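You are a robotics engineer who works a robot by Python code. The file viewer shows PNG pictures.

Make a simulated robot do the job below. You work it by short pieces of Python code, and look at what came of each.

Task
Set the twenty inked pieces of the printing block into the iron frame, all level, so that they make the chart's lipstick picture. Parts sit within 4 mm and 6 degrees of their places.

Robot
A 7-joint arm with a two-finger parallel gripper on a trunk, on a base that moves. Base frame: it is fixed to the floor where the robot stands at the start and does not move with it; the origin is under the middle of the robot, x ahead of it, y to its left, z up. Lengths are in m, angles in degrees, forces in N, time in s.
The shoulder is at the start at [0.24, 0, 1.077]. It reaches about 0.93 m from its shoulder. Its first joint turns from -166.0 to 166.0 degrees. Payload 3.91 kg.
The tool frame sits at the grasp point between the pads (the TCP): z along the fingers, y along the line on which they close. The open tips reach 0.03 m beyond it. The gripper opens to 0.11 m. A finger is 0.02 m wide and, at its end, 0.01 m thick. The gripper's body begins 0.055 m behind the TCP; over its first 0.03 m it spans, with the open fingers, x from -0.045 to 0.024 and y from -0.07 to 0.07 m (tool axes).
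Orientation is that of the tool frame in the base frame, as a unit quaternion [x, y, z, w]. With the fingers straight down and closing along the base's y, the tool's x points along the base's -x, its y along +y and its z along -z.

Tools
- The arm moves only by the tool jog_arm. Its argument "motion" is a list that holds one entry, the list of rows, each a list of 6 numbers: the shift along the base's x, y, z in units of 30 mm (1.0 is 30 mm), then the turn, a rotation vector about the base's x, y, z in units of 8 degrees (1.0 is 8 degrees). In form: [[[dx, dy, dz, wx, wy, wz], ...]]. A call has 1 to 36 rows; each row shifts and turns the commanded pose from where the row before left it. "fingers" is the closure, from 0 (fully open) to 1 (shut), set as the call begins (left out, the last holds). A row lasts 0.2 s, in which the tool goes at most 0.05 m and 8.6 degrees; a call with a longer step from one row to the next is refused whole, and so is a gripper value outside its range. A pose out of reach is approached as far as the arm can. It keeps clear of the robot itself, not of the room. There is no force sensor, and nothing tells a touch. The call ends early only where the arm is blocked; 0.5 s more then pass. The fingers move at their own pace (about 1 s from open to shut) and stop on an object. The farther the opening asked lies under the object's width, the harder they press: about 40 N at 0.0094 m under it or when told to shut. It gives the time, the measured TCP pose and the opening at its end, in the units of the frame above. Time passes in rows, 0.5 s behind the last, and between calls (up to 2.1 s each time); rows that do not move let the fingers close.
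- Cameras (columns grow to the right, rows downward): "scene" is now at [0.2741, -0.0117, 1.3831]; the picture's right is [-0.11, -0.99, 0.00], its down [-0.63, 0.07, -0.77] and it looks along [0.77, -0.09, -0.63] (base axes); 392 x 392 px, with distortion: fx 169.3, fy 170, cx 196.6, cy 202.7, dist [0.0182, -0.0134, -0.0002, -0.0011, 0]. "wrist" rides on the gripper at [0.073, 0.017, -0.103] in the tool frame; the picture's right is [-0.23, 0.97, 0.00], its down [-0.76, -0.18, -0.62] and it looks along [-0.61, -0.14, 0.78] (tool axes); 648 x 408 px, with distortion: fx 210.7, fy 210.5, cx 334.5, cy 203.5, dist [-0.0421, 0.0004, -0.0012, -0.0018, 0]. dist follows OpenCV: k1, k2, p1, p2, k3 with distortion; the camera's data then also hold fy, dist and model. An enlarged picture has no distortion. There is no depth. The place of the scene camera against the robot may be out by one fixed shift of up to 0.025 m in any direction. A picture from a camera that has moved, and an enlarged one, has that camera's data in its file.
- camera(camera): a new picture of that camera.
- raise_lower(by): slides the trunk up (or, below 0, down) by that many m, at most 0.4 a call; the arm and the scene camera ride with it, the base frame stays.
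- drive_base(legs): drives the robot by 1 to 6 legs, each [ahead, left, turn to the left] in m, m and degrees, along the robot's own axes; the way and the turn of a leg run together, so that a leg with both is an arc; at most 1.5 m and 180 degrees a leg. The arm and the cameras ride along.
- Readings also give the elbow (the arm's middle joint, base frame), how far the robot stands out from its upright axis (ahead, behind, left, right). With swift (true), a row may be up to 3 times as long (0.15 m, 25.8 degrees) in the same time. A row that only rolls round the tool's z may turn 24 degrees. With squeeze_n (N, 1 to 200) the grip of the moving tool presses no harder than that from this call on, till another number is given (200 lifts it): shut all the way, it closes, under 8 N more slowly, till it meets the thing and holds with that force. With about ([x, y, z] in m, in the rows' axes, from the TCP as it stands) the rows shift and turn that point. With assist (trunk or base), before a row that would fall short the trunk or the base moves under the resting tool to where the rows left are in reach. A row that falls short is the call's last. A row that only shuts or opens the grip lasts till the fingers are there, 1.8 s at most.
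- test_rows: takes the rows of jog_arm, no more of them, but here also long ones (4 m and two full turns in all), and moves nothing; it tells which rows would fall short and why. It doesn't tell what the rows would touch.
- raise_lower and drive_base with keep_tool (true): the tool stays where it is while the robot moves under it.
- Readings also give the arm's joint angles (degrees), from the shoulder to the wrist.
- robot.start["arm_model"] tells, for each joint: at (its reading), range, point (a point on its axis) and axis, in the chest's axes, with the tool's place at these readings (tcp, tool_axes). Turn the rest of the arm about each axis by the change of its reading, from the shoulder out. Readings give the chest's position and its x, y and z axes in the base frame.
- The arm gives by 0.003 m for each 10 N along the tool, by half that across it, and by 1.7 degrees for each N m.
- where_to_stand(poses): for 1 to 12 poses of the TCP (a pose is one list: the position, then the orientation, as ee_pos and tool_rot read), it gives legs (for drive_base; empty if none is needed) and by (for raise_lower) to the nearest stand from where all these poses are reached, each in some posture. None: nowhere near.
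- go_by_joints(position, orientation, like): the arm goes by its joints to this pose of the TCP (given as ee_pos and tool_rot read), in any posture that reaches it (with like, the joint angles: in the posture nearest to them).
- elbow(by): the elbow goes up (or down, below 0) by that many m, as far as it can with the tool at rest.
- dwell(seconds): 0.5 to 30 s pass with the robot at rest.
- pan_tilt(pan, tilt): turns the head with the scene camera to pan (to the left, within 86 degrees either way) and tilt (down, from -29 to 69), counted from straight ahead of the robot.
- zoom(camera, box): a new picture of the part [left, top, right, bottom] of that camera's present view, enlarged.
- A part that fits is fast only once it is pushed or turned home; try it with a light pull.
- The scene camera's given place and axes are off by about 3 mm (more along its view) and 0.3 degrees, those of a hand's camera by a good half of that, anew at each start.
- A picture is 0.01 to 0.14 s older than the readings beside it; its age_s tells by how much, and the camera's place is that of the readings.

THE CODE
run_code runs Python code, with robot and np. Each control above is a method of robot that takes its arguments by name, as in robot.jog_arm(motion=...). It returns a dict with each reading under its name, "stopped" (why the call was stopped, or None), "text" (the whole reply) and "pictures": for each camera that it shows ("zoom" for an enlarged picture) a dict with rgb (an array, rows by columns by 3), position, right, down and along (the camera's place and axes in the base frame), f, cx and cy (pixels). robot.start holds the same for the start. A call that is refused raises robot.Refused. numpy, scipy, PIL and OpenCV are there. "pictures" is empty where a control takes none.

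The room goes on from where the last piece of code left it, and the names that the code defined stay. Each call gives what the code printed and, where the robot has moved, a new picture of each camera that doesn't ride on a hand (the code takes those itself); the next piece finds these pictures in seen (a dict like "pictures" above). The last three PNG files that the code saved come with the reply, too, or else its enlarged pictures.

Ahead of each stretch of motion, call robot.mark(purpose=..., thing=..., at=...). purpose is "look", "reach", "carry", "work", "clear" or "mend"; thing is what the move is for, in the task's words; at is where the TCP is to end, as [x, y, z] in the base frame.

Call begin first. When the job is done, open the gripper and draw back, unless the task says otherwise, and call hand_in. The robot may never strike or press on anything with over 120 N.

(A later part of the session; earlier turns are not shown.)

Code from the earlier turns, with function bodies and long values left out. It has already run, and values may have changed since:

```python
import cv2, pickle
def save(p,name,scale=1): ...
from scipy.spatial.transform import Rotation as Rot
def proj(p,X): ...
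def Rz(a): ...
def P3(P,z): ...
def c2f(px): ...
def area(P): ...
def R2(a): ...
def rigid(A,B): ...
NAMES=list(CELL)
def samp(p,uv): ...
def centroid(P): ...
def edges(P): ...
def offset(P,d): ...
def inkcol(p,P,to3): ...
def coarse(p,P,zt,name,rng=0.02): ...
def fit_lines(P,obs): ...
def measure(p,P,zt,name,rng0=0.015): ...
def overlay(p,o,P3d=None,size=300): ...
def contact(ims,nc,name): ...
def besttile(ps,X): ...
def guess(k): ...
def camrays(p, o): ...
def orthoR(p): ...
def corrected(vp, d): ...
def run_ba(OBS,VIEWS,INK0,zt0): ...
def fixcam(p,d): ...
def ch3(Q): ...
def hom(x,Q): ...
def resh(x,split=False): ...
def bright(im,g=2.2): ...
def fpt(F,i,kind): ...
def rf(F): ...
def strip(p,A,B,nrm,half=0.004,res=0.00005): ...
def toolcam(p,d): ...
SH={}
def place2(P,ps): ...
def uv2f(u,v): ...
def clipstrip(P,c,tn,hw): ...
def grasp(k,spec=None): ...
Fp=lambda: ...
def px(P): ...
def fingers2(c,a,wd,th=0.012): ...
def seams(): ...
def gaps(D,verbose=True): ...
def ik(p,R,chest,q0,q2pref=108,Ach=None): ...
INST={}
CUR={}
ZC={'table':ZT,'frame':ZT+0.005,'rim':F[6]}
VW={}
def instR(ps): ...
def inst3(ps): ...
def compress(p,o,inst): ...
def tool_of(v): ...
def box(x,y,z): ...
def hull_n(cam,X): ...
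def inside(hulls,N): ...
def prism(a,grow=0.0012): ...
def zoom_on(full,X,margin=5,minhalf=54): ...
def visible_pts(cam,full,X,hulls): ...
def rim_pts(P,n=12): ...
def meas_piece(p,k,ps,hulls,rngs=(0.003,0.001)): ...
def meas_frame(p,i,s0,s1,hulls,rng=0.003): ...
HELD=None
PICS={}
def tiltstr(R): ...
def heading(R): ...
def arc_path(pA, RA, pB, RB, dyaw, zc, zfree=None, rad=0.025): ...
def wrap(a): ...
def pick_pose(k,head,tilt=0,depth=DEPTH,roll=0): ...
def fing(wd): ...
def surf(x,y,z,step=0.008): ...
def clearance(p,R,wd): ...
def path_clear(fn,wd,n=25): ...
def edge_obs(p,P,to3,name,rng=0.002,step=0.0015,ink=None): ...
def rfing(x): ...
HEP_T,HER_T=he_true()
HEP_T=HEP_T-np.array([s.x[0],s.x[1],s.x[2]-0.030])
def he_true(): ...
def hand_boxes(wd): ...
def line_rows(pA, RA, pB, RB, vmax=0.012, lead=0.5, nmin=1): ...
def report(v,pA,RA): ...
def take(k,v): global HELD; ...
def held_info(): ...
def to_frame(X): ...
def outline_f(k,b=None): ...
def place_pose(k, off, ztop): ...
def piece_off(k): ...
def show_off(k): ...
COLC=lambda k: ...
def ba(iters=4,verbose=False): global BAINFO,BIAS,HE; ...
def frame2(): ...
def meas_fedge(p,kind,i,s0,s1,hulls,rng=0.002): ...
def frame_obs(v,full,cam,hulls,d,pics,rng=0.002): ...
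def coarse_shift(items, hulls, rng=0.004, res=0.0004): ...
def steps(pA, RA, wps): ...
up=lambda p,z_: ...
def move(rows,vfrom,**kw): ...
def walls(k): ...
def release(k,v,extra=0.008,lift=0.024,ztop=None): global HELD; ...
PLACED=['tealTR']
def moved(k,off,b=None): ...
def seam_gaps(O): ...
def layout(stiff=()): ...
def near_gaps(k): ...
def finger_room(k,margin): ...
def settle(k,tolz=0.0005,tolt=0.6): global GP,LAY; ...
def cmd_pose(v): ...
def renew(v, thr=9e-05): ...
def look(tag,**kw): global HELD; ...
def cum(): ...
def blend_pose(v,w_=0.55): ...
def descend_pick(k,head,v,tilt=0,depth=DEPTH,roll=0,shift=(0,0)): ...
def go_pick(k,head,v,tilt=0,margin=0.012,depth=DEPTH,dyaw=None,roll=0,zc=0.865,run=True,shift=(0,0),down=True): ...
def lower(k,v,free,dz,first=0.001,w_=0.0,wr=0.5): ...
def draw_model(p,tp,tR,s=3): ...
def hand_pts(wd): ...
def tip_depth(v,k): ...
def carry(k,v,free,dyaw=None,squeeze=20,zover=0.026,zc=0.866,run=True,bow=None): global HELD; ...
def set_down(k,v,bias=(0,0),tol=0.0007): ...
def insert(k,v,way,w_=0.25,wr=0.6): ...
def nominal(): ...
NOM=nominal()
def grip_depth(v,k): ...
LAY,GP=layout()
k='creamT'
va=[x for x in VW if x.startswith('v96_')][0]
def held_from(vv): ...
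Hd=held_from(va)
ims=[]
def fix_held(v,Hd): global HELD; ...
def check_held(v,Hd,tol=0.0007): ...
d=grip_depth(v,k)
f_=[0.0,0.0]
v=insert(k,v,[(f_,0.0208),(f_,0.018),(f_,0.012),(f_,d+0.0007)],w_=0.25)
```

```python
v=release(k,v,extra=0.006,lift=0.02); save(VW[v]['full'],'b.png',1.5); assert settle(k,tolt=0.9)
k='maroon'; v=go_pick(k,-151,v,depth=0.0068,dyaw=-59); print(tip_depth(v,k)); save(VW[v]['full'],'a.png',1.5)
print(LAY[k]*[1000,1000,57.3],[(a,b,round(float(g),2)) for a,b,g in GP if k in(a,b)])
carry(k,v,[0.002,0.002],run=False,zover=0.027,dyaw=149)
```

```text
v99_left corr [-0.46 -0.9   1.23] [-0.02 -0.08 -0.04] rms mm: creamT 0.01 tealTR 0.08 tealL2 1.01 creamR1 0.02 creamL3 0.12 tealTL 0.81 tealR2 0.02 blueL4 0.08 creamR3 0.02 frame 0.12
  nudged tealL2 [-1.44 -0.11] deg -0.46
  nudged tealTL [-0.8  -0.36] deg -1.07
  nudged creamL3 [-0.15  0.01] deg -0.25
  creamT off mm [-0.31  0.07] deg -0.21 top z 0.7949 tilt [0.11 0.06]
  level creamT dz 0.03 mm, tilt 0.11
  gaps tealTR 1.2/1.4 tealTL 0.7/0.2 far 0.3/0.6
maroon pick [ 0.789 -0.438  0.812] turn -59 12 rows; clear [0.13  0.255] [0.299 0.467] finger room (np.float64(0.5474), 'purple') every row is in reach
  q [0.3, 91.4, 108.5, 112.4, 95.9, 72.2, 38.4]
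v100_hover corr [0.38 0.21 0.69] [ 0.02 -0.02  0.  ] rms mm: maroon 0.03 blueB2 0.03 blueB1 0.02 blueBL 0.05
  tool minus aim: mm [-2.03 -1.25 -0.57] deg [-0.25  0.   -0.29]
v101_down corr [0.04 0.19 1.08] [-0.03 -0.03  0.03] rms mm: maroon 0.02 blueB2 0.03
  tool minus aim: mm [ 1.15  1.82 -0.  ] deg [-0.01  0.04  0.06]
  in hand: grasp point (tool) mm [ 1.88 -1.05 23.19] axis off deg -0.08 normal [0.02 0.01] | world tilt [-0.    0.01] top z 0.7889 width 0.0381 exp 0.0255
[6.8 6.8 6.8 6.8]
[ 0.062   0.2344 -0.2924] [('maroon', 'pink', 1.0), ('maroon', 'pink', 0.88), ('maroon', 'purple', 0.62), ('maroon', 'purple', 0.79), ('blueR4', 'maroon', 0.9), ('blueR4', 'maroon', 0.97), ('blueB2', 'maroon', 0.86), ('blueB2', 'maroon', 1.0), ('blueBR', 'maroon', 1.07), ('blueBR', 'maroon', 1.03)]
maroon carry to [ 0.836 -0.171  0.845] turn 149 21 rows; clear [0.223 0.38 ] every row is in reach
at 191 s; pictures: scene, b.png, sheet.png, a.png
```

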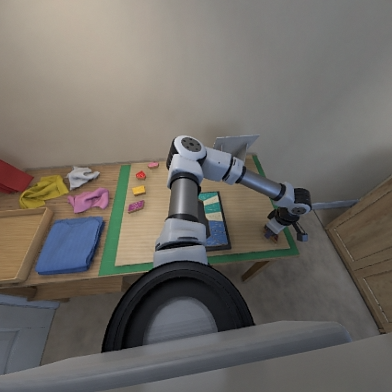

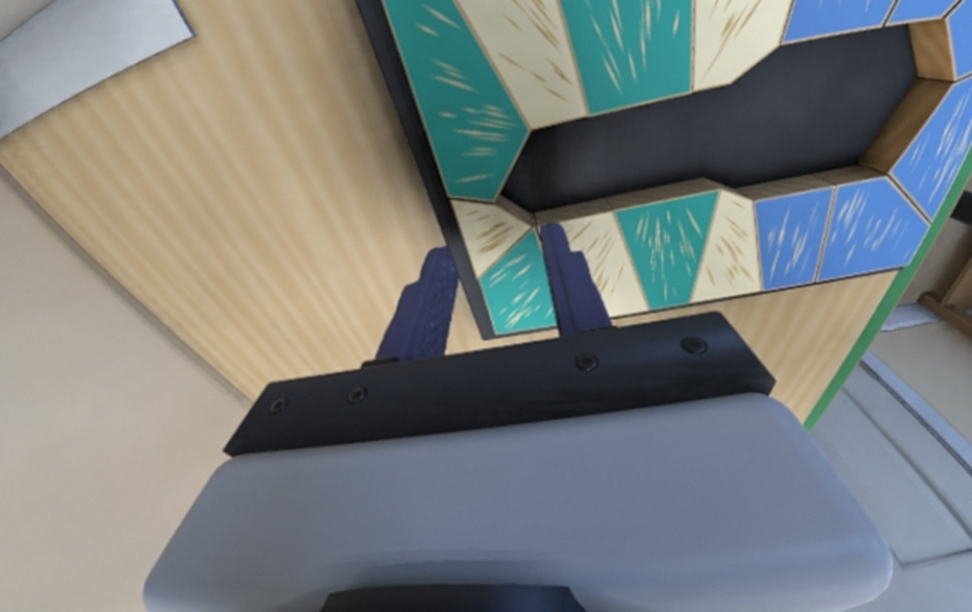

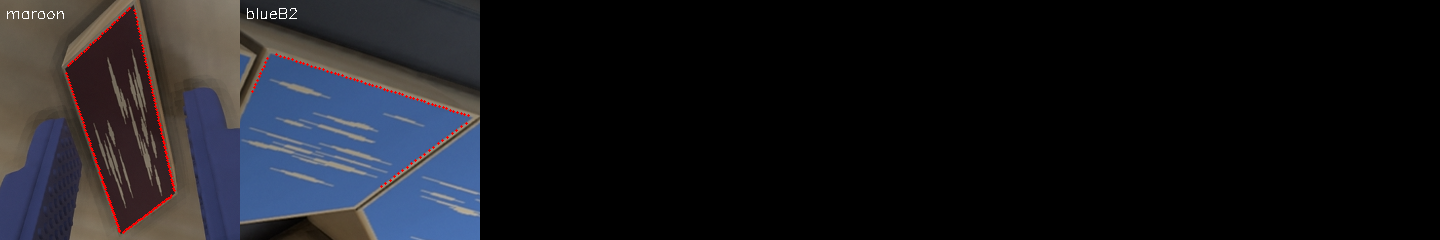

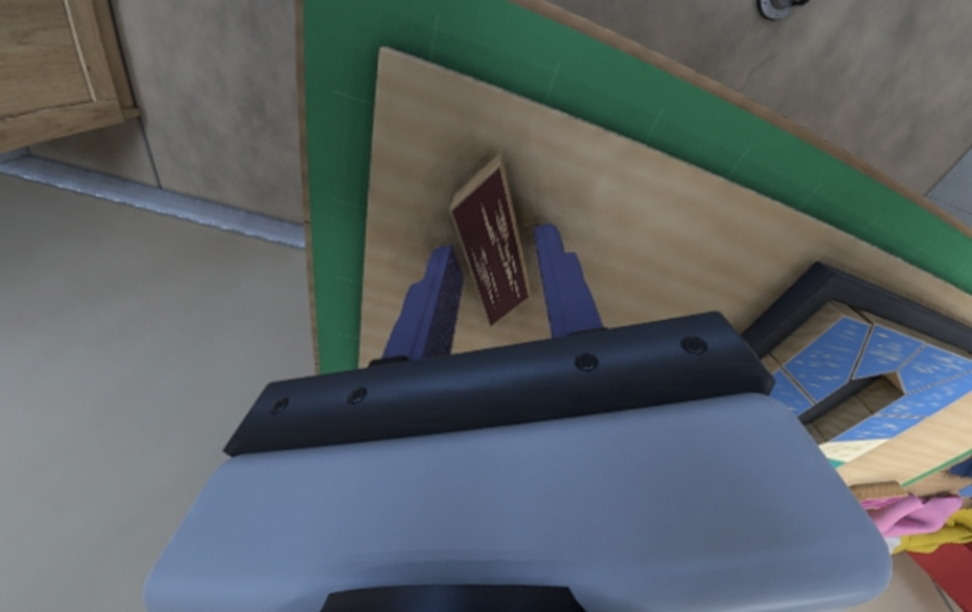

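View /tmp/chart.png

```text
The path /tmp/chart.png does not exist. Please provide a valid path.
```

```python
import os; print(os.getcwd(), [f for f in os.listdir('.') if f.endswith('.png')][:50])
# draw the current layout in frame axes
def drawmap(fn='map.png',S=2800):
    W=int(0.22*S);H=int(0.29*S); im=np.full((H,W,3),235,np.uint8)
    for n in NAMES:
        P=outline_f(n) if n in PLACED else moved(n,LAY[n])
        px=np.c_[W/2-P[:,1]*S,H/2-P[:,0]*S]
        col=(120,160,120) if n in PLACED else (220,120,120)
        cv2.fillPoly(im,[np.round(px*16).astype(np.int32)],col,shift=4,lineType=cv2.LINE_AA)
        cv2.polylines(im,[np.round(px*16).astype(np.int32)],True,(0,0,0),1,shift=4,lineType=cv2.LINE_AA)
        c=px.mean(0); cv2.putText(im,n,(int(c[0])-25,int(c[1])),0,0.4,(0,0,0),1)
    from PIL import Image; Image.fromarray(im).save(fn)
drawmap()
from PIL import Image
Image.fromarray(VW[v]['full']['rgb']).resize((1296,816)).save('wristnow.png')
```

```text
/workdir/runs/start0 ['za.png', 'w2.png', 'wz.png', 'wl.png', 'a.png', 'zw.png', 'wz2.png', 'ws.png', 'sheet.png', 'zg.png', 'chart.png', 'zr.png', 'w0.png', 'w3.png', 'o.png', 'zs.png', 'st.png', 'zc.png', 'w1.png', 'm.png', 'zb.png', 'b.png']
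at 191 s; pictures: map.png, wristnow.png
```

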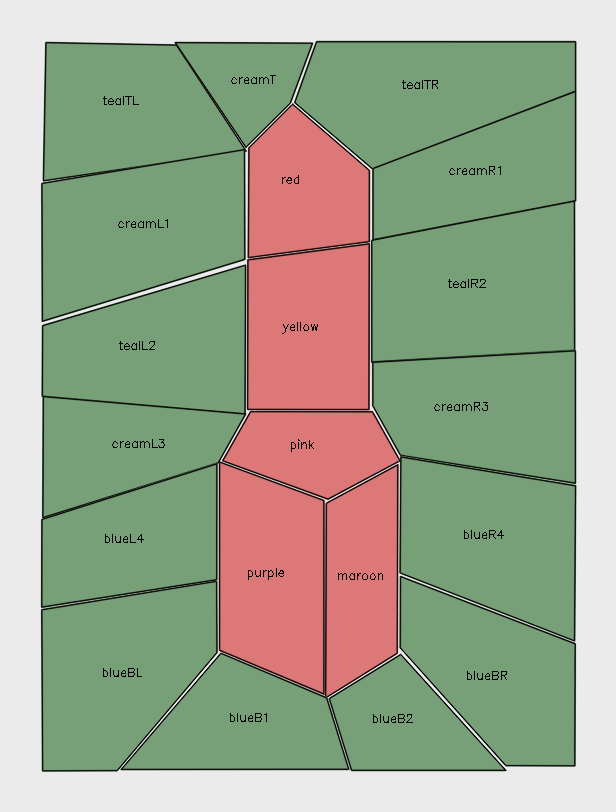

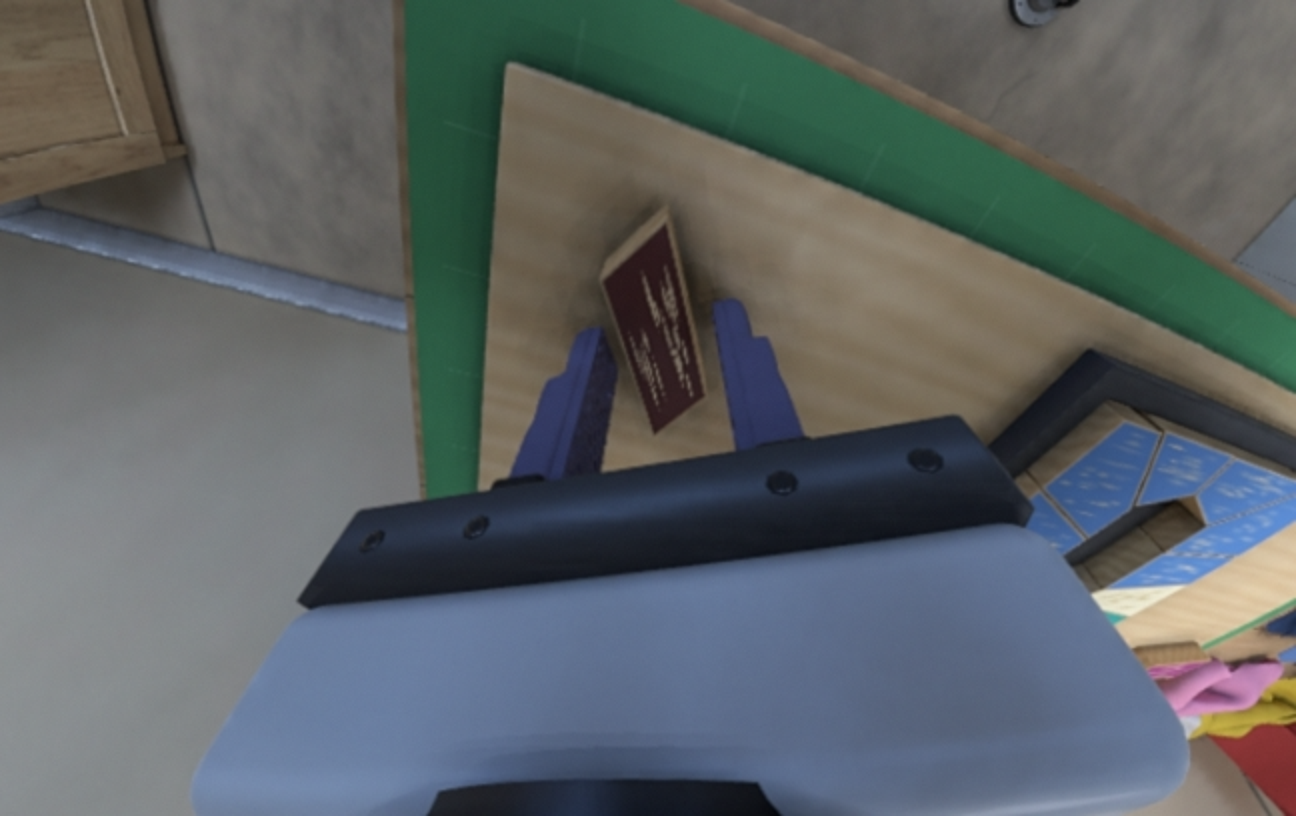

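View /workdir/runs/start0/chart.png

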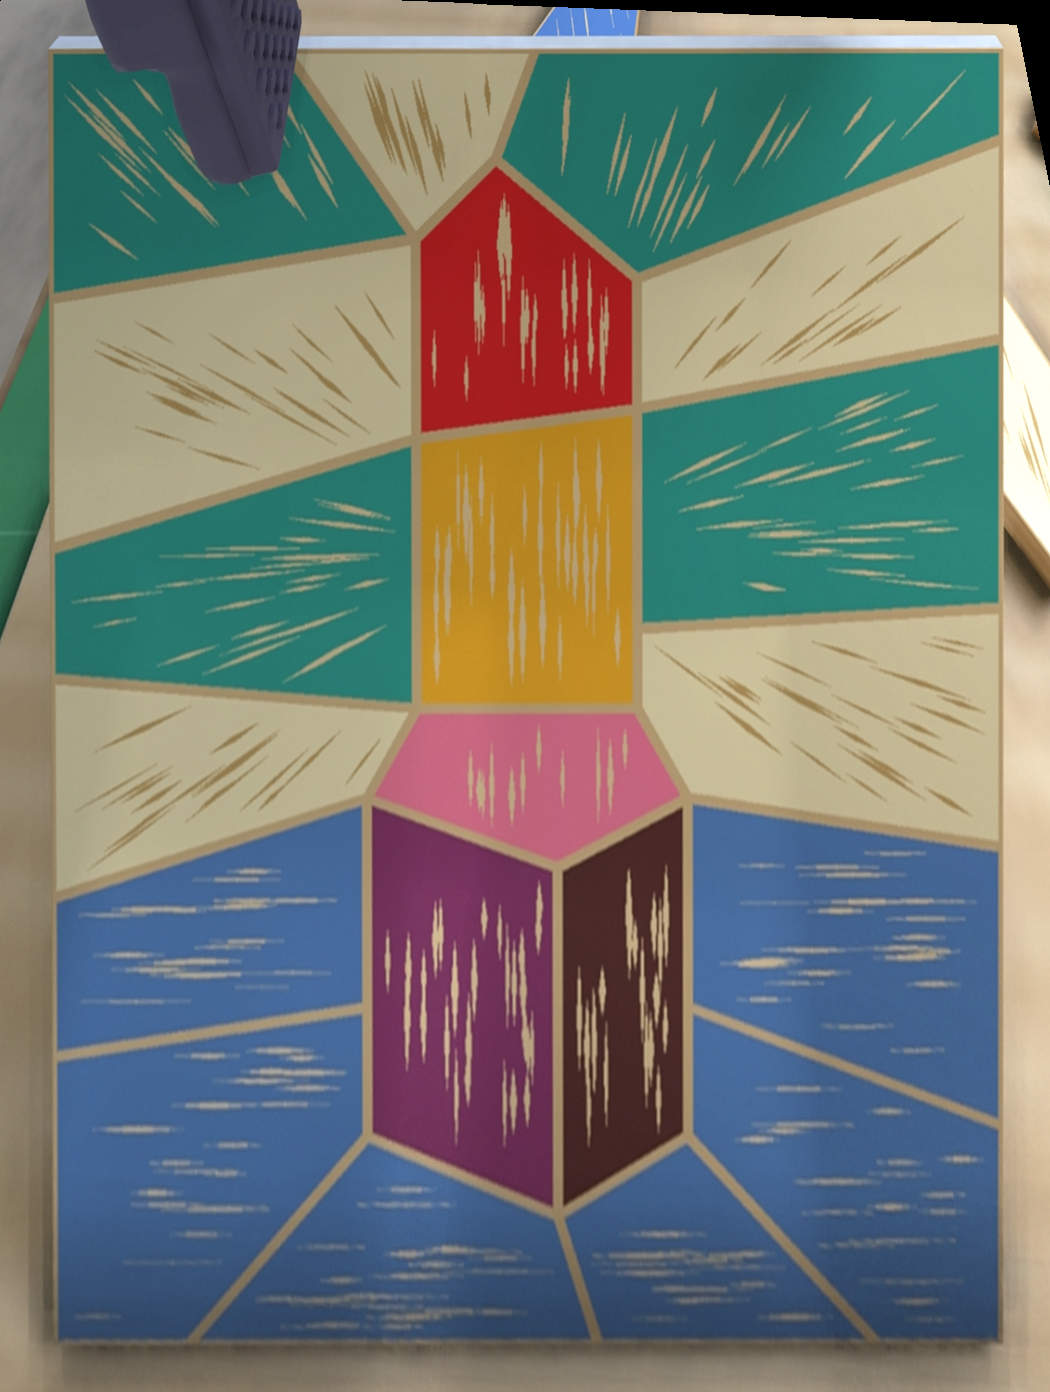

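```python
v=carry(k,v,[0.002,0.002],zover=0.027,dyaw=149)
Hd=HELD
Image.fromarray(VW[v]['full']['rgb']).resize((1296,816)).save('wristnow.png')
```

```text
maroon carry to [ 0.836 -0.171  0.845] turn 149 21 rows; clear [0.223 0.38 ] every row is in reach
  q [-48.3, 94.0, 110.8, 135.9, 102.5, 72.8, -86.3] 0.0246
v102_over corr [ 0.32  0.13 -0.03] [ 0.01 -0.01 -0.01] rms mm: maroon 0.00 creamR3 0.01 blueR4 0.03 creamL3 0.01 tealL2 0.02 blueL4 0.03 blueBR 0.03 tealR2 0.04 blueBL 0.03 frame 0.07
  tool minus aim: mm [ 0.04  1.74 -0.03] deg [ 0.07 -0.13 -0.19]
  in hand: grasp point (tool) mm [ 2.33 -0.09 22.93] axis off deg 0.02 normal [ 0.1  -0.15] | world tilt [-0.09 -0.05] top z 0.8221 width 0.0246 exp 0.0255
  maroon off mm [2.55 3.99] deg -0.39 top z 0.8221 tilt [-0.09 -0.05]
  gaps blueR4 4.7/4.8 blueB2 5.0/5.1 blueBR 4.9/4.9
at 197 s; pictures: scene, sheet.png, wristnow.png
```

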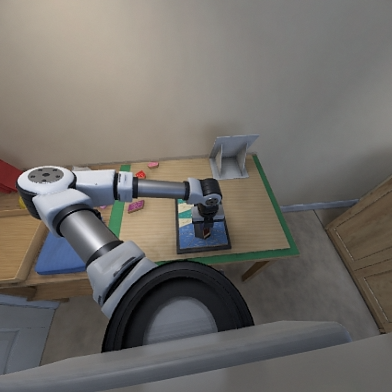

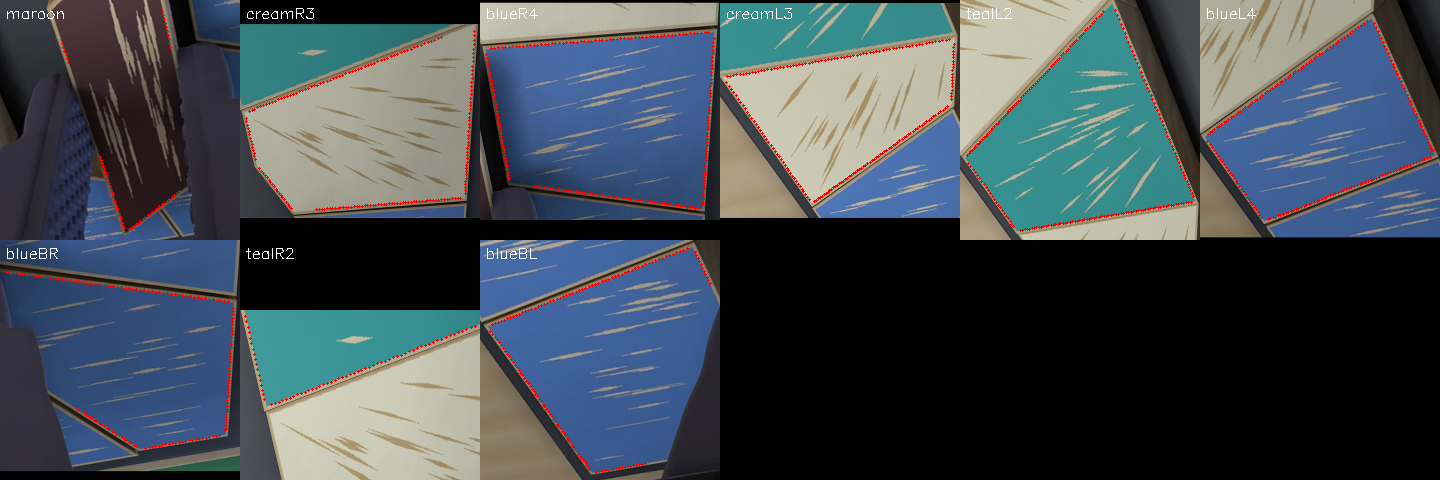

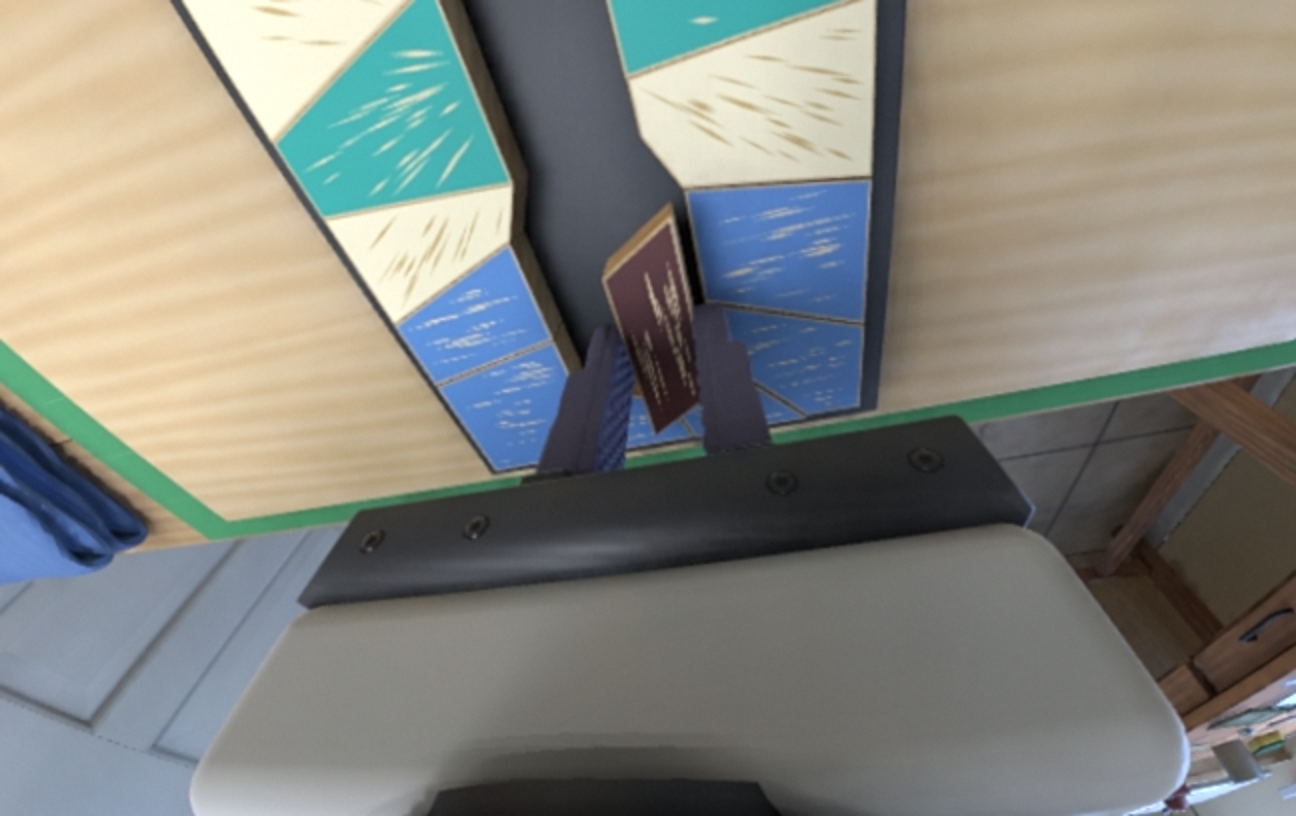

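```python
v=lower(k,v,[0.0008,0.0008],0.0165,w_=0.55)
print(check_held(v,Hd), grip_depth(v,k))
```

```text
delta [ -1.78  -2.04 -10.74] q [-47.6, 93.0, 112.3, 135.3, 104.1, 72.3, -87.0]
v103_low corr [-0.21 -0.12 -1.23] [ 0.06  0.04 -0.06] rms mm: maroon 0.00 creamR3 0.02 blueR4 0.04 creamL3 0.01 tealL2 0.02 blueL4 0.01 blueBR 0.02 tealR2 0.02 creamL1 0.07 frame 0.07
  tool minus aim: mm [0.6  0.45 0.19] deg [-0.12  0.01 -0.03]
  in hand: grasp point (tool) mm [ 2.25 -0.07 22.98] axis off deg 0.00 normal [ 0.04 -0.12] | world tilt [-0.09 -0.04] top z 0.8116 width 0.0246 exp 0.0255
  maroon off mm [1.36 1.44] deg -0.34 top z 0.8116 tilt [-0.09 -0.04]
  gaps blueR4 2.2/2.2 blueB2 2.7/2.8 blueBR 2.3/2.3
  in-hand change 0.10 mm
True 0.007
at 198 s; pictures: scene, sheet.png
```

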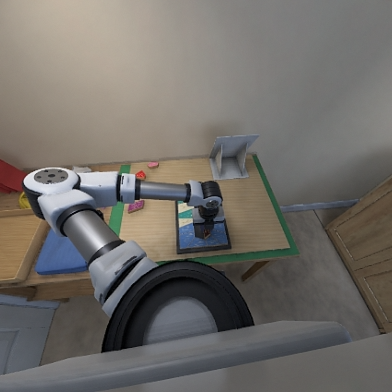

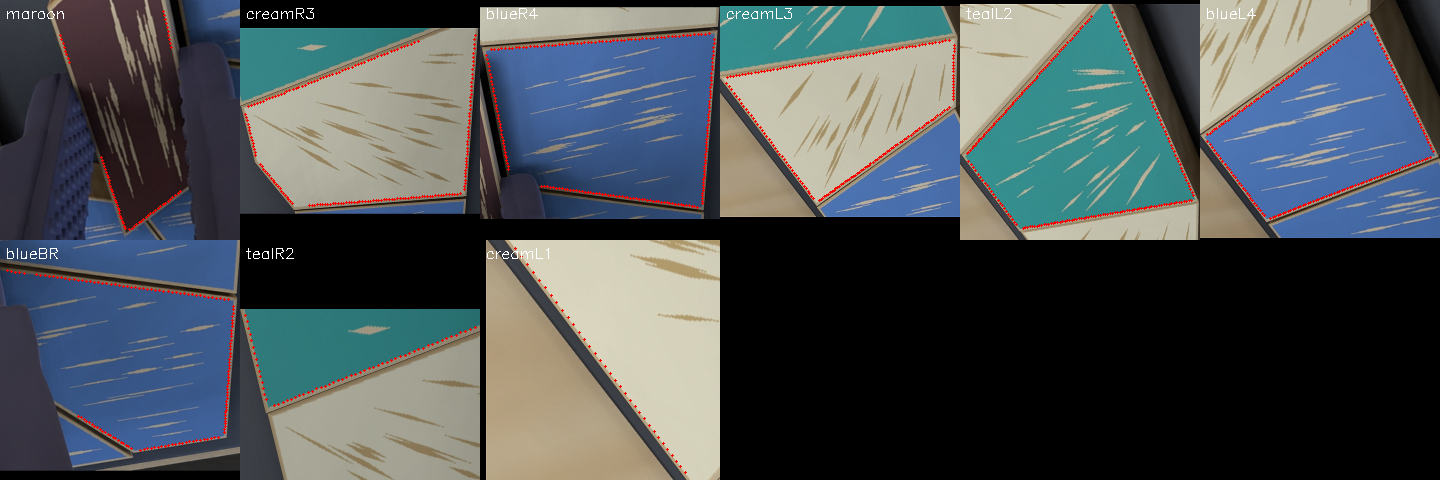

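```python
d=grip_depth(v,k); f_=[-0.0002,-0.0007]
v=insert(k,v,[([0.0004,0.0003],0.0135),([0,-0.0004],0.0105),(f_,d+0.0013)],w_=0.25)
print(check_held(v,Hd), tip_depth(v,k))
```

```text
delta [-1.42 -1.63 -8.29] q [-46.8, 92.4, 113.2, 134.9, 105.2, 72.2, -87.6]
v104_in corr [1.4  0.22 0.33] [-0.03  0.01  0.01] rms mm: maroon 0.00 creamR3 0.00 creamL3 0.01 tealL2 0.01 blueR4 0.03 blueL4 0.01 blueBR 0.01 blueBL 0.03 creamL1 0.07 frame 0.07
  tool minus aim: mm [ 0.74 -0.43  1.59] deg [ 0.01 -0.08 -0.08]
  in hand: grasp point (tool) mm [ 2.33 -0.07 22.93] axis off deg 0.02 normal [ 0.13 -0.17] | world tilt [-0.03  0.  ] top z 0.8049 width 0.0246 exp 0.0255
  maroon off mm [ 0.74 -0.87] deg -0.35 top z 0.8049 tilt [-0.03  0.  ]
  gaps blueR4 -0.1/-0.1 blueB2 0.9/1.1 blueBR 0.0/-0.0
  in-hand change 0.02 mm
True [7.1 7.  7.1 7.1]
at 199 s; pictures: scene, sheet.png
```

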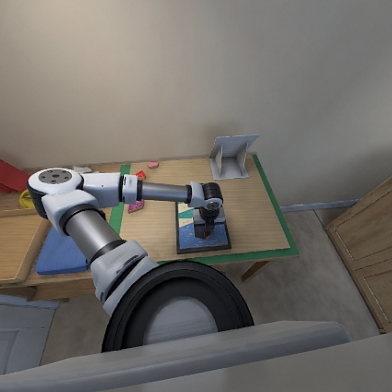

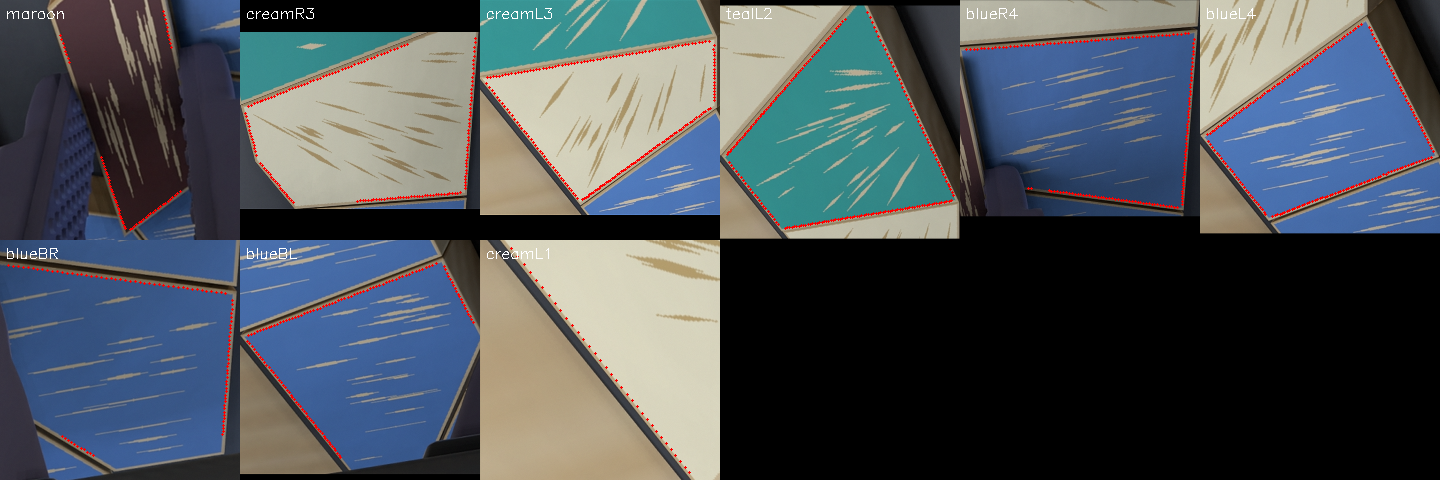

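```python
v=insert(k,v,[([0.0001,-0.0008],d+0.0016)],w_=0.0,wr=0.0)
print(check_held(v,Hd), tip_depth(v,k))
o,z_=piece_off(k)
if z_-ZC['frame']-d>0.0007 and check_held(v,Hd):
    v=release(k,v,extra=0.006,lift=0.02); settle(k)
```

```text
delta [-0.57  0.31 -1.33] q [-46.9, 92.2, 113.5, 135.0, 105.6, 72.0, -87.7]
v105_in corr [ 0.05 -0.68 -1.63] [-0.01 -0.01 -0.01] rms mm: maroon 0.00 creamR3 0.01 creamL3 0.01 tealL2 0.01 blueR4 0.05 blueL4 0.01 blueBR 0.03 blueBL 0.03 creamL1 0.07 frame 0.08
  tool minus aim: mm [-0.38 -0.2  -0.66] deg [-0.12 -0.   -0.04]
  in hand: grasp point (tool) mm [ 2.32 -0.07 22.93] axis off deg 0.02 normal [ 0.08 -0.13] | world tilt [-0.08 -0.05] top z 0.8029 width 0.0246 exp 0.0255
  maroon off mm [-0.22 -0.83] deg -0.32 top z 0.8029 tilt [-0.08 -0.05]
  gaps blueR4 -0.1/-0.0 blueB2 0.1/0.2 blueBR 0.0/0.0
  in-hand change 0.02 mm
True [7.1 7.  7.1 7.1]
  in-hand change 0.02 mm
v106_left corr [ 0.18 -0.17 -0.77] [-0.06 -0.06 -0.04] rms mm: maroon 0.01 creamR3 0.01 blueR4 0.04 creamL3 0.01 tealL2 0.02 blueL4 0.01 blueBR 0.03 blueB2 0.04 blueBL 0.02 frame 0.06
  maroon off mm [-0.41 -0.6 ] deg -0.24 top z 0.7946 tilt [-0.11 -0.03]
  level maroon dz -0.34 mm, tilt 0.11
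  gaps blueR4 0.1/0.2 blueB2 0.2/0.3 blueBR 0.2/0.2
at 201 s; pictures: scene, sheet.png
```

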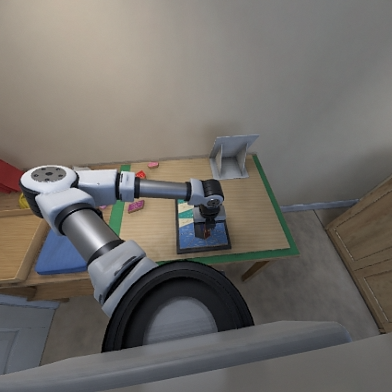

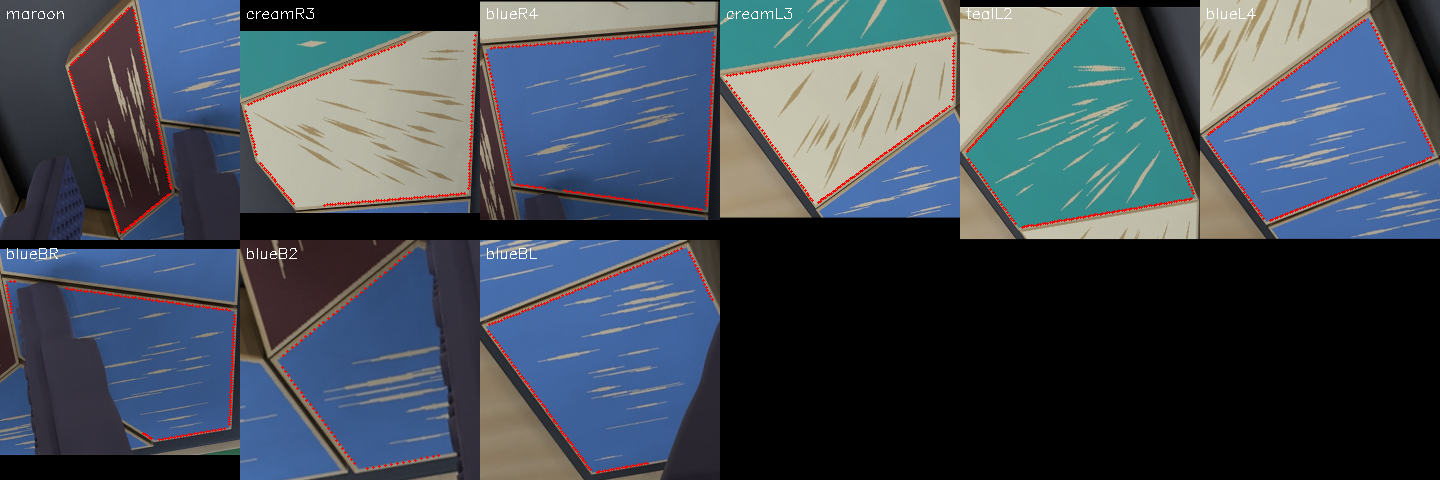

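```python
a=CUR['creamL1']; b='creamL1@m106'; ps=INST[a]['pose'].copy(); ps[:2]+=R2(frame2()[2])@np.array([-0.0016,0])
INST[b]=dict(k='creamL1',cls='frame',pose=ps); CUR['creamL1']=b
# move the observations made since the nudge to the new pose
for vv in VW:
    if vv[0]=='v' and int(vv[1:].split('_')[0])>=99:
        if any(o[0]==a for o in VW[vv]['obs']): print('had',vv)
v=look('still',maxn=13,focus='creamL1'); show_off('creamL1'); print(near_gaps('creamL1'))
print(list(VW)[-14:])
Image.fromarray(VW[v]['full']['rgb']).resize((1296,816)).save('wristnow.png')
```

```text
had v103_low
had v104_in
had v105_in
v107_still corr [ 0.19 -0.17 -0.77] [-0.06 -0.06 -0.04] rms mm: creamL1 0.01 creamR3 0.01 blueR4 0.04 maroon 0.03 creamL3 0.01 tealL2 0.01 blueL4 0.01 blueBR 0.02 blueB2 0.03 blueBL 0.02 blueB1 0.02 frame 0.06
  creamL1 off mm [-1.82  0.16] deg -0.26 top z 0.7950 tilt [-0.  0.]
tealTL 2.2/1.3 tealL2 0.2/0.3 left 0.4/0.2
['v94_hover', 'v95_down', 'v96_over', 'v97_low', 'v98_in', 'v99_left', 'v100_hover', 'v101_down', 'v102_over', 'v103_low', 'v104_in', 'v105_in', 'v106_left', 'v107_still']
at 201 s; pictures: sheet.png, wristnow.png
```

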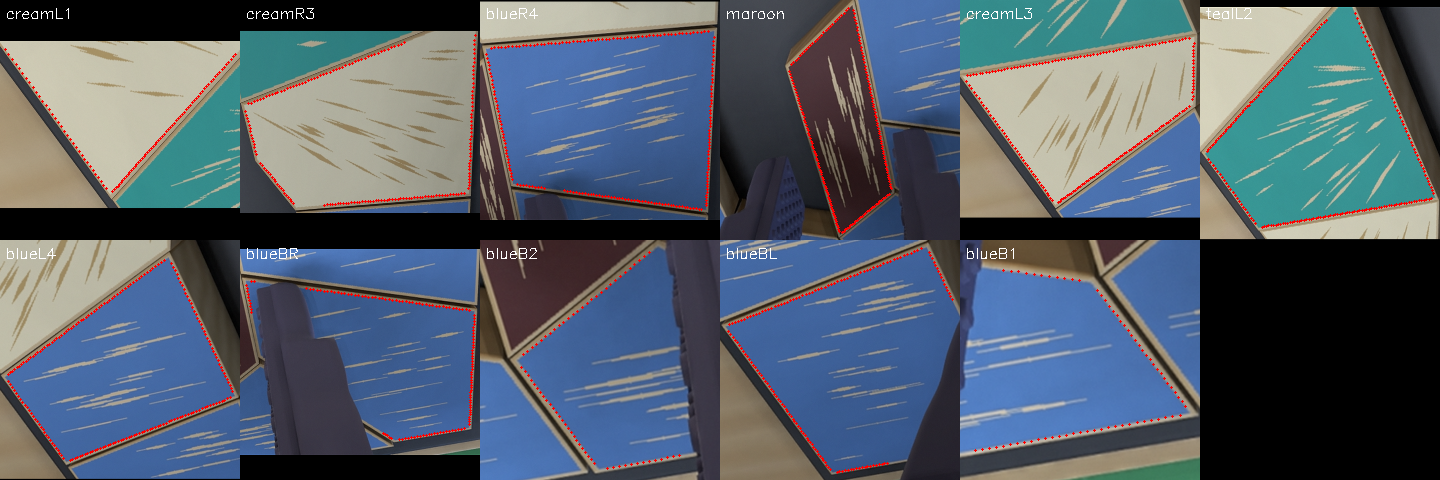

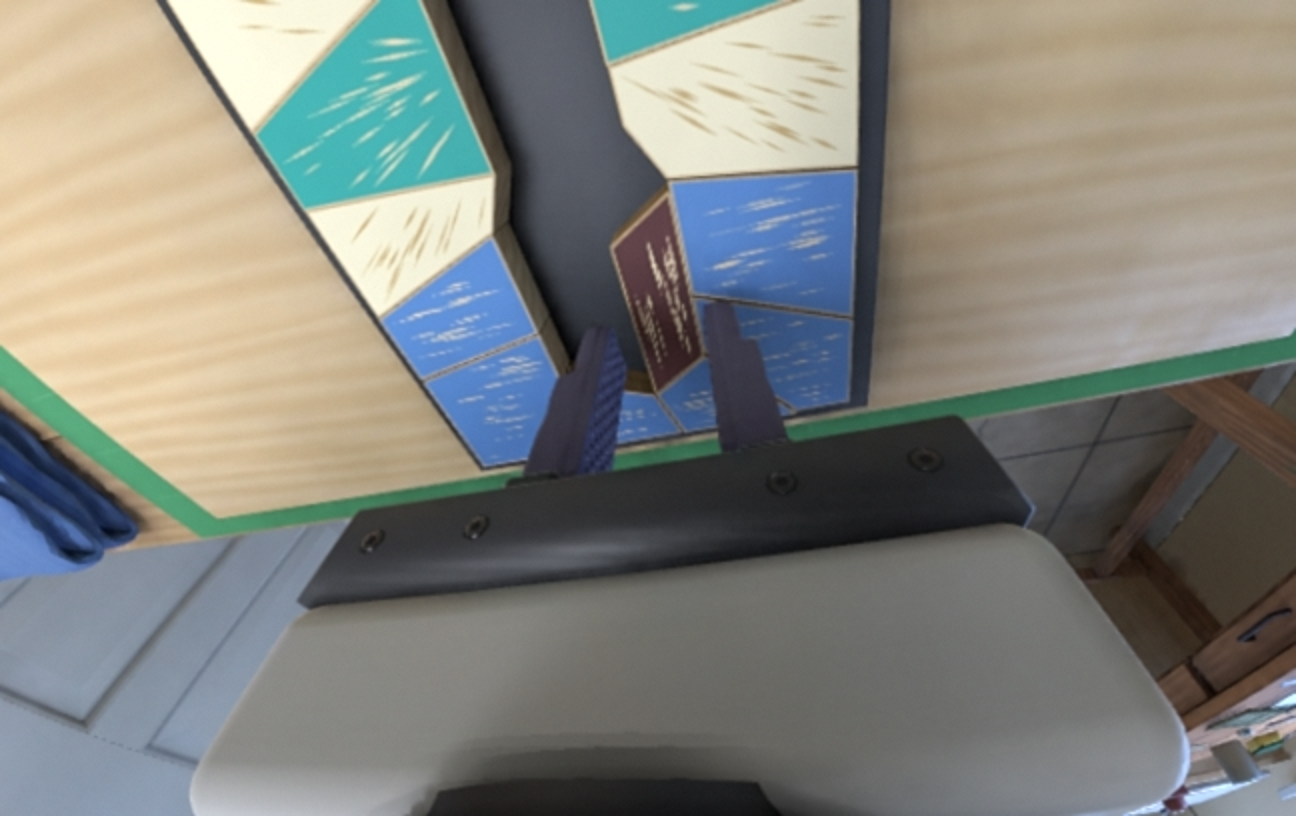

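```python
for vv in ['v103_low','v104_in','v105_in']:
    VW[vv]['obs']=[((b,)+o[1:] if o[0]==a else o) for o in VW[vv]['obs']]
ba(3); LAY,GP=layout()
print([(a_,b_,round(float(g),2)) for a_,b_,g in GP if a_ not in PLACED or (b_ in NAMES and b_ not in PLACED)])
def nomrep():
    for n in PLACED:
        o,z_=piece_off(n); e=o-NOM[n]; print('%-8s dX %.2f dY %.2f |%.2f| deg %.2f  z %.4f'%(n,e[0]*1000,e[1]*1000,np.hypot(*e[:2])*1000,np.degrees(e[2]),z_))
nomrep()
k='purple'
go_pick(k,-75,v,depth=0.0068,run=False)
go_pick(k,105,v,depth=0.0068,run=False)
print(grasp('purple'), grasp('red'), grasp('pink'), grasp('yellow'))
```

```text
[('creamT', 'red', 0.97), ('creamT', 'red', 1.07), ('red', 'tealTR', 0.99), ('red', 'tealTR', 1.18), ('red', 'yellow', 0.88), ('red', 'yellow', 0.89), ('creamL1', 'red', 1.27), ('creamL1', 'red', 1.21), ('creamR1', 'red', 1.3), ('creamR1', 'red', 1.25), ('tealL2', 'yellow', 0.87), ('tealL2', 'yellow', 0.92), ('tealR2', 'yellow', 1.01), ('tealR2', 'yellow', 0.91), ('creamL3', 'pink', 1.51), ('creamL3', 'pink', 1.33), ('pink', 'yellow', 0.84), ('pink', 'yellow', 0.95), ('pink', 'purple', 0.8), ('pink', 'purple', 0.86), ('creamR3', 'pink', 1.14), ('creamR3', 'pink', 1.13), ('creamR3', 'yellow', 1.42), ('creamR3', 'yellow', 1.38), ('blueL4', 'purple', 1.27), ('blueL4', 'purple', 1.48), ('maroon', 'pink', 1.45), ('maroon', 'pink', 1.22), ('maroon', 'purple', 0.94), ('maroon', 'purple', 1.41), ('blueBL', 'purple', 1.53), ('blueBL', 'purple', 1.52), ('blueB1', 'purple', 0.71), ('blueB1', 'purple', 0.96)]
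tealTR   dX 0.65 dY -0.70 |0.95| deg -0.00  z 0.7950
creamR1  dX 1.25 dY -0.80 |1.49| deg -0.01  z 0.7950
tealR2   dX 1.68 dY -0.34 |1.71| deg 0.03  z 0.7950
blueBL   dX -0.46 dY 0.42 |0.63| deg 0.29  z 0.7950
blueL4   dX -0.32 dY 0.53 |0.62| deg -0.05  z 0.7950
creamL3  dX -0.50 dY 0.11 |0.51| deg -0.22  z 0.7950
creamR3  dX 2.10 dY -0.67 |2.20| deg -0.02  z 0.7950
tealTL   dX -0.20 dY -0.44 |0.48| deg -1.01  z 0.7950
creamL1  dX -1.58 dY 0.44 |1.64| deg -0.27  z 0.7950
blueBR   dX 1.39 dY -0.48 |1.47| deg -0.20  z 0.7950
tealL2   dX -1.18 dY 0.36 |1.23| deg -0.29  z 0.7950
blueR4   dX 1.89 dY -0.55 |1.97| deg -0.29  z 0.7950
blueB2   dX -0.32 dY -1.00 |1.05| deg 0.07  z 0.7950
blueB1   dX 0.02 dY -0.61 |0.61| deg -0.01  z 0.7950
creamT   dX 0.24 dY 0.35 |0.43| deg -0.37  z 0.7950
maroon   dX -0.88 dY -1.00 |1.33| deg -0.14  z 0.7949
purple pick [1.002 0.13  0.812] turn -72 12 rows; clear [0.217 0.266] [0.322 0.266] finger room (np.float64(0.0313), 'yellow') every row is in reach
purple pick [1.002 0.13  0.812] turn 108 15 rows; clear [0.221 0.266] [0.361 0.266] finger room (np.float64(0.0313), 'yellow') every row is in reach
(array([-0.0611,  0.0129]), np.float64(-1.5693234646301242), np.float64(0.037266427217731914)) (array([0.072 , 0.0001]), np.float64(-1.5683649768961547), np.float64(0.043161205317557544)) (array([-0.018 , -0.0037]), np.float64(0.0009469782432744399), np.float64(0.031179353034575606)) (array([ 0.0258, -0.    ]), np.float64(-1.569388295471101), np.float64(0.04331935675952024))
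at 201 s; pictures: scene
```

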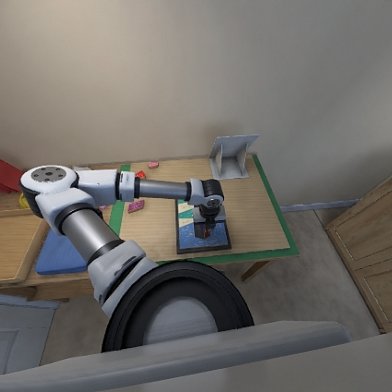

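```python
v=go_pick(k,-75,v,depth=0.0068)
carry(k,v,[0.002,0.0],zover=0.028,dyaw=-107,run=False)
Image.fromarray(VW[v]['full']['rgb']).resize((1296,816)).save('wristnow.png')
```

```text
purple pick [1.002 0.13  0.812] turn -72 12 rows; clear [0.217 0.266] [0.322 0.266] finger room (np.float64(0.0313), 'yellow') every row is in reach
  q [-67.6, 95.4, 113.6, 95.6, 86.3, 66.2, 48.4]
v108_hover corr [ 0.15  0.28 -1.23] [-0.03  0.09  0.05] rms mm: purple 0.01 yellow 0.02 red 0.02
  tool minus aim: mm [ 3.51  1.03 -1.87] deg [-0.26  0.11  0.29]
v109_down corr [0.83 0.27 0.23] [-0.06  0.05  0.  ] rms mm: purple 0.02 yellow 0.01 red 0.01
  tool minus aim: mm [-1.13 -0.29  0.87] deg [ 0.27  0.03 -0.18]
  in hand: grasp point (tool) mm [ 0.13 -1.15 24.06] axis off deg 0.18 normal [-0.27 -0.05] | world tilt [-0.01  0.  ] top z 0.7890 width 0.0497 exp 0.0373
purple carry to [ 0.84  -0.141  0.847] turn -107 16 rows; clear [0.269 0.268] every row is in reach
at 205 s; pictures: scene, sheet.png, wristnow.png
```

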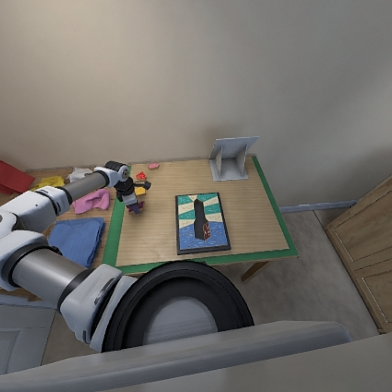

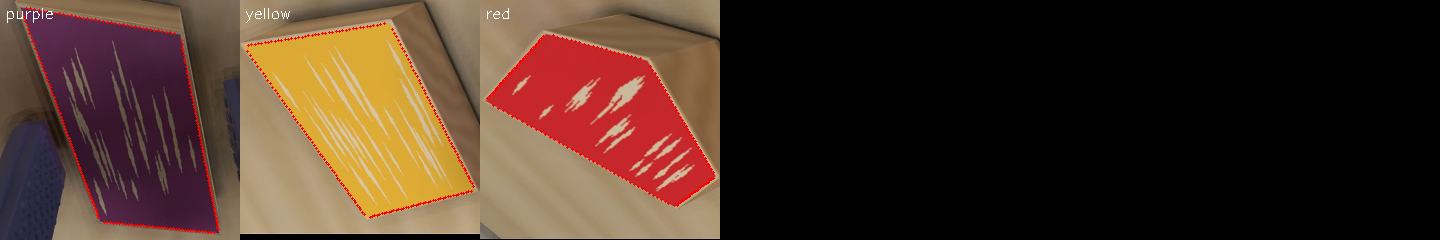

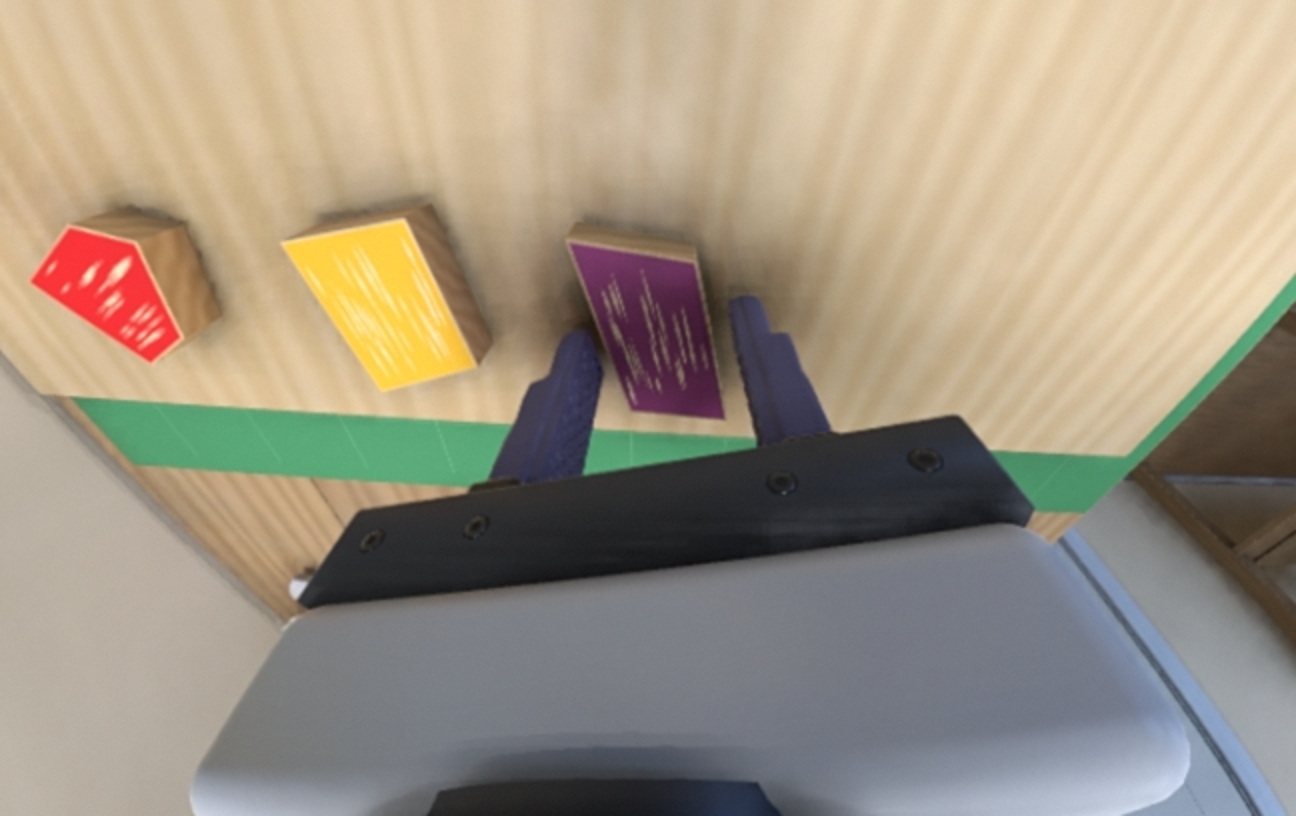

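```python
v=carry(k,v,[0.002,0.0],zover=0.028,dyaw=-107); Hd=HELD
Image.fromarray(VW[v]['full']['rgb']).resize((1296,816)).save('wristnow.png')
```

```text
purple carry to [ 0.84  -0.141  0.847] turn -107 16 rows; clear [0.269 0.268] every row is in reach
  q [-50.8, 99.6, 114.7, 136.2, 101.9, 66.1, 96.1] 0.0366
v110_over corr [ 0.56 -0.23 -0.67] [ 0.01 -0.13  0.02] rms mm: purple 0.00 blueB1 0.01 blueBL 0.03 blueB2 0.01 blueBR 0.02 blueL4 0.05 blueR4 0.05 maroon 0.02 creamL3 0.03 frame 0.04
  tool minus aim: mm [ 0.76  0.18 -1.44] deg [ 0.07 -0.11  0.07]
  in hand: grasp point (tool) mm [ 0.94 -0.06 24.04] axis off deg 0.04 normal [-0.29 -0.23] | world tilt [ 0.26 -0.1 ] top z 0.8216 width 0.0366 exp 0.0373
  purple off mm [2.84 0.06] deg 0.08 top z 0.8216 tilt [ 0.26 -0.1 ]
  gaps blueL4 1.1/1.2 maroon 1.3/1.7 blueBL 1.2/1.2 blueB1 2.5/2.7
at 209 s; pictures: scene, sheet.png, wristnow.png
```

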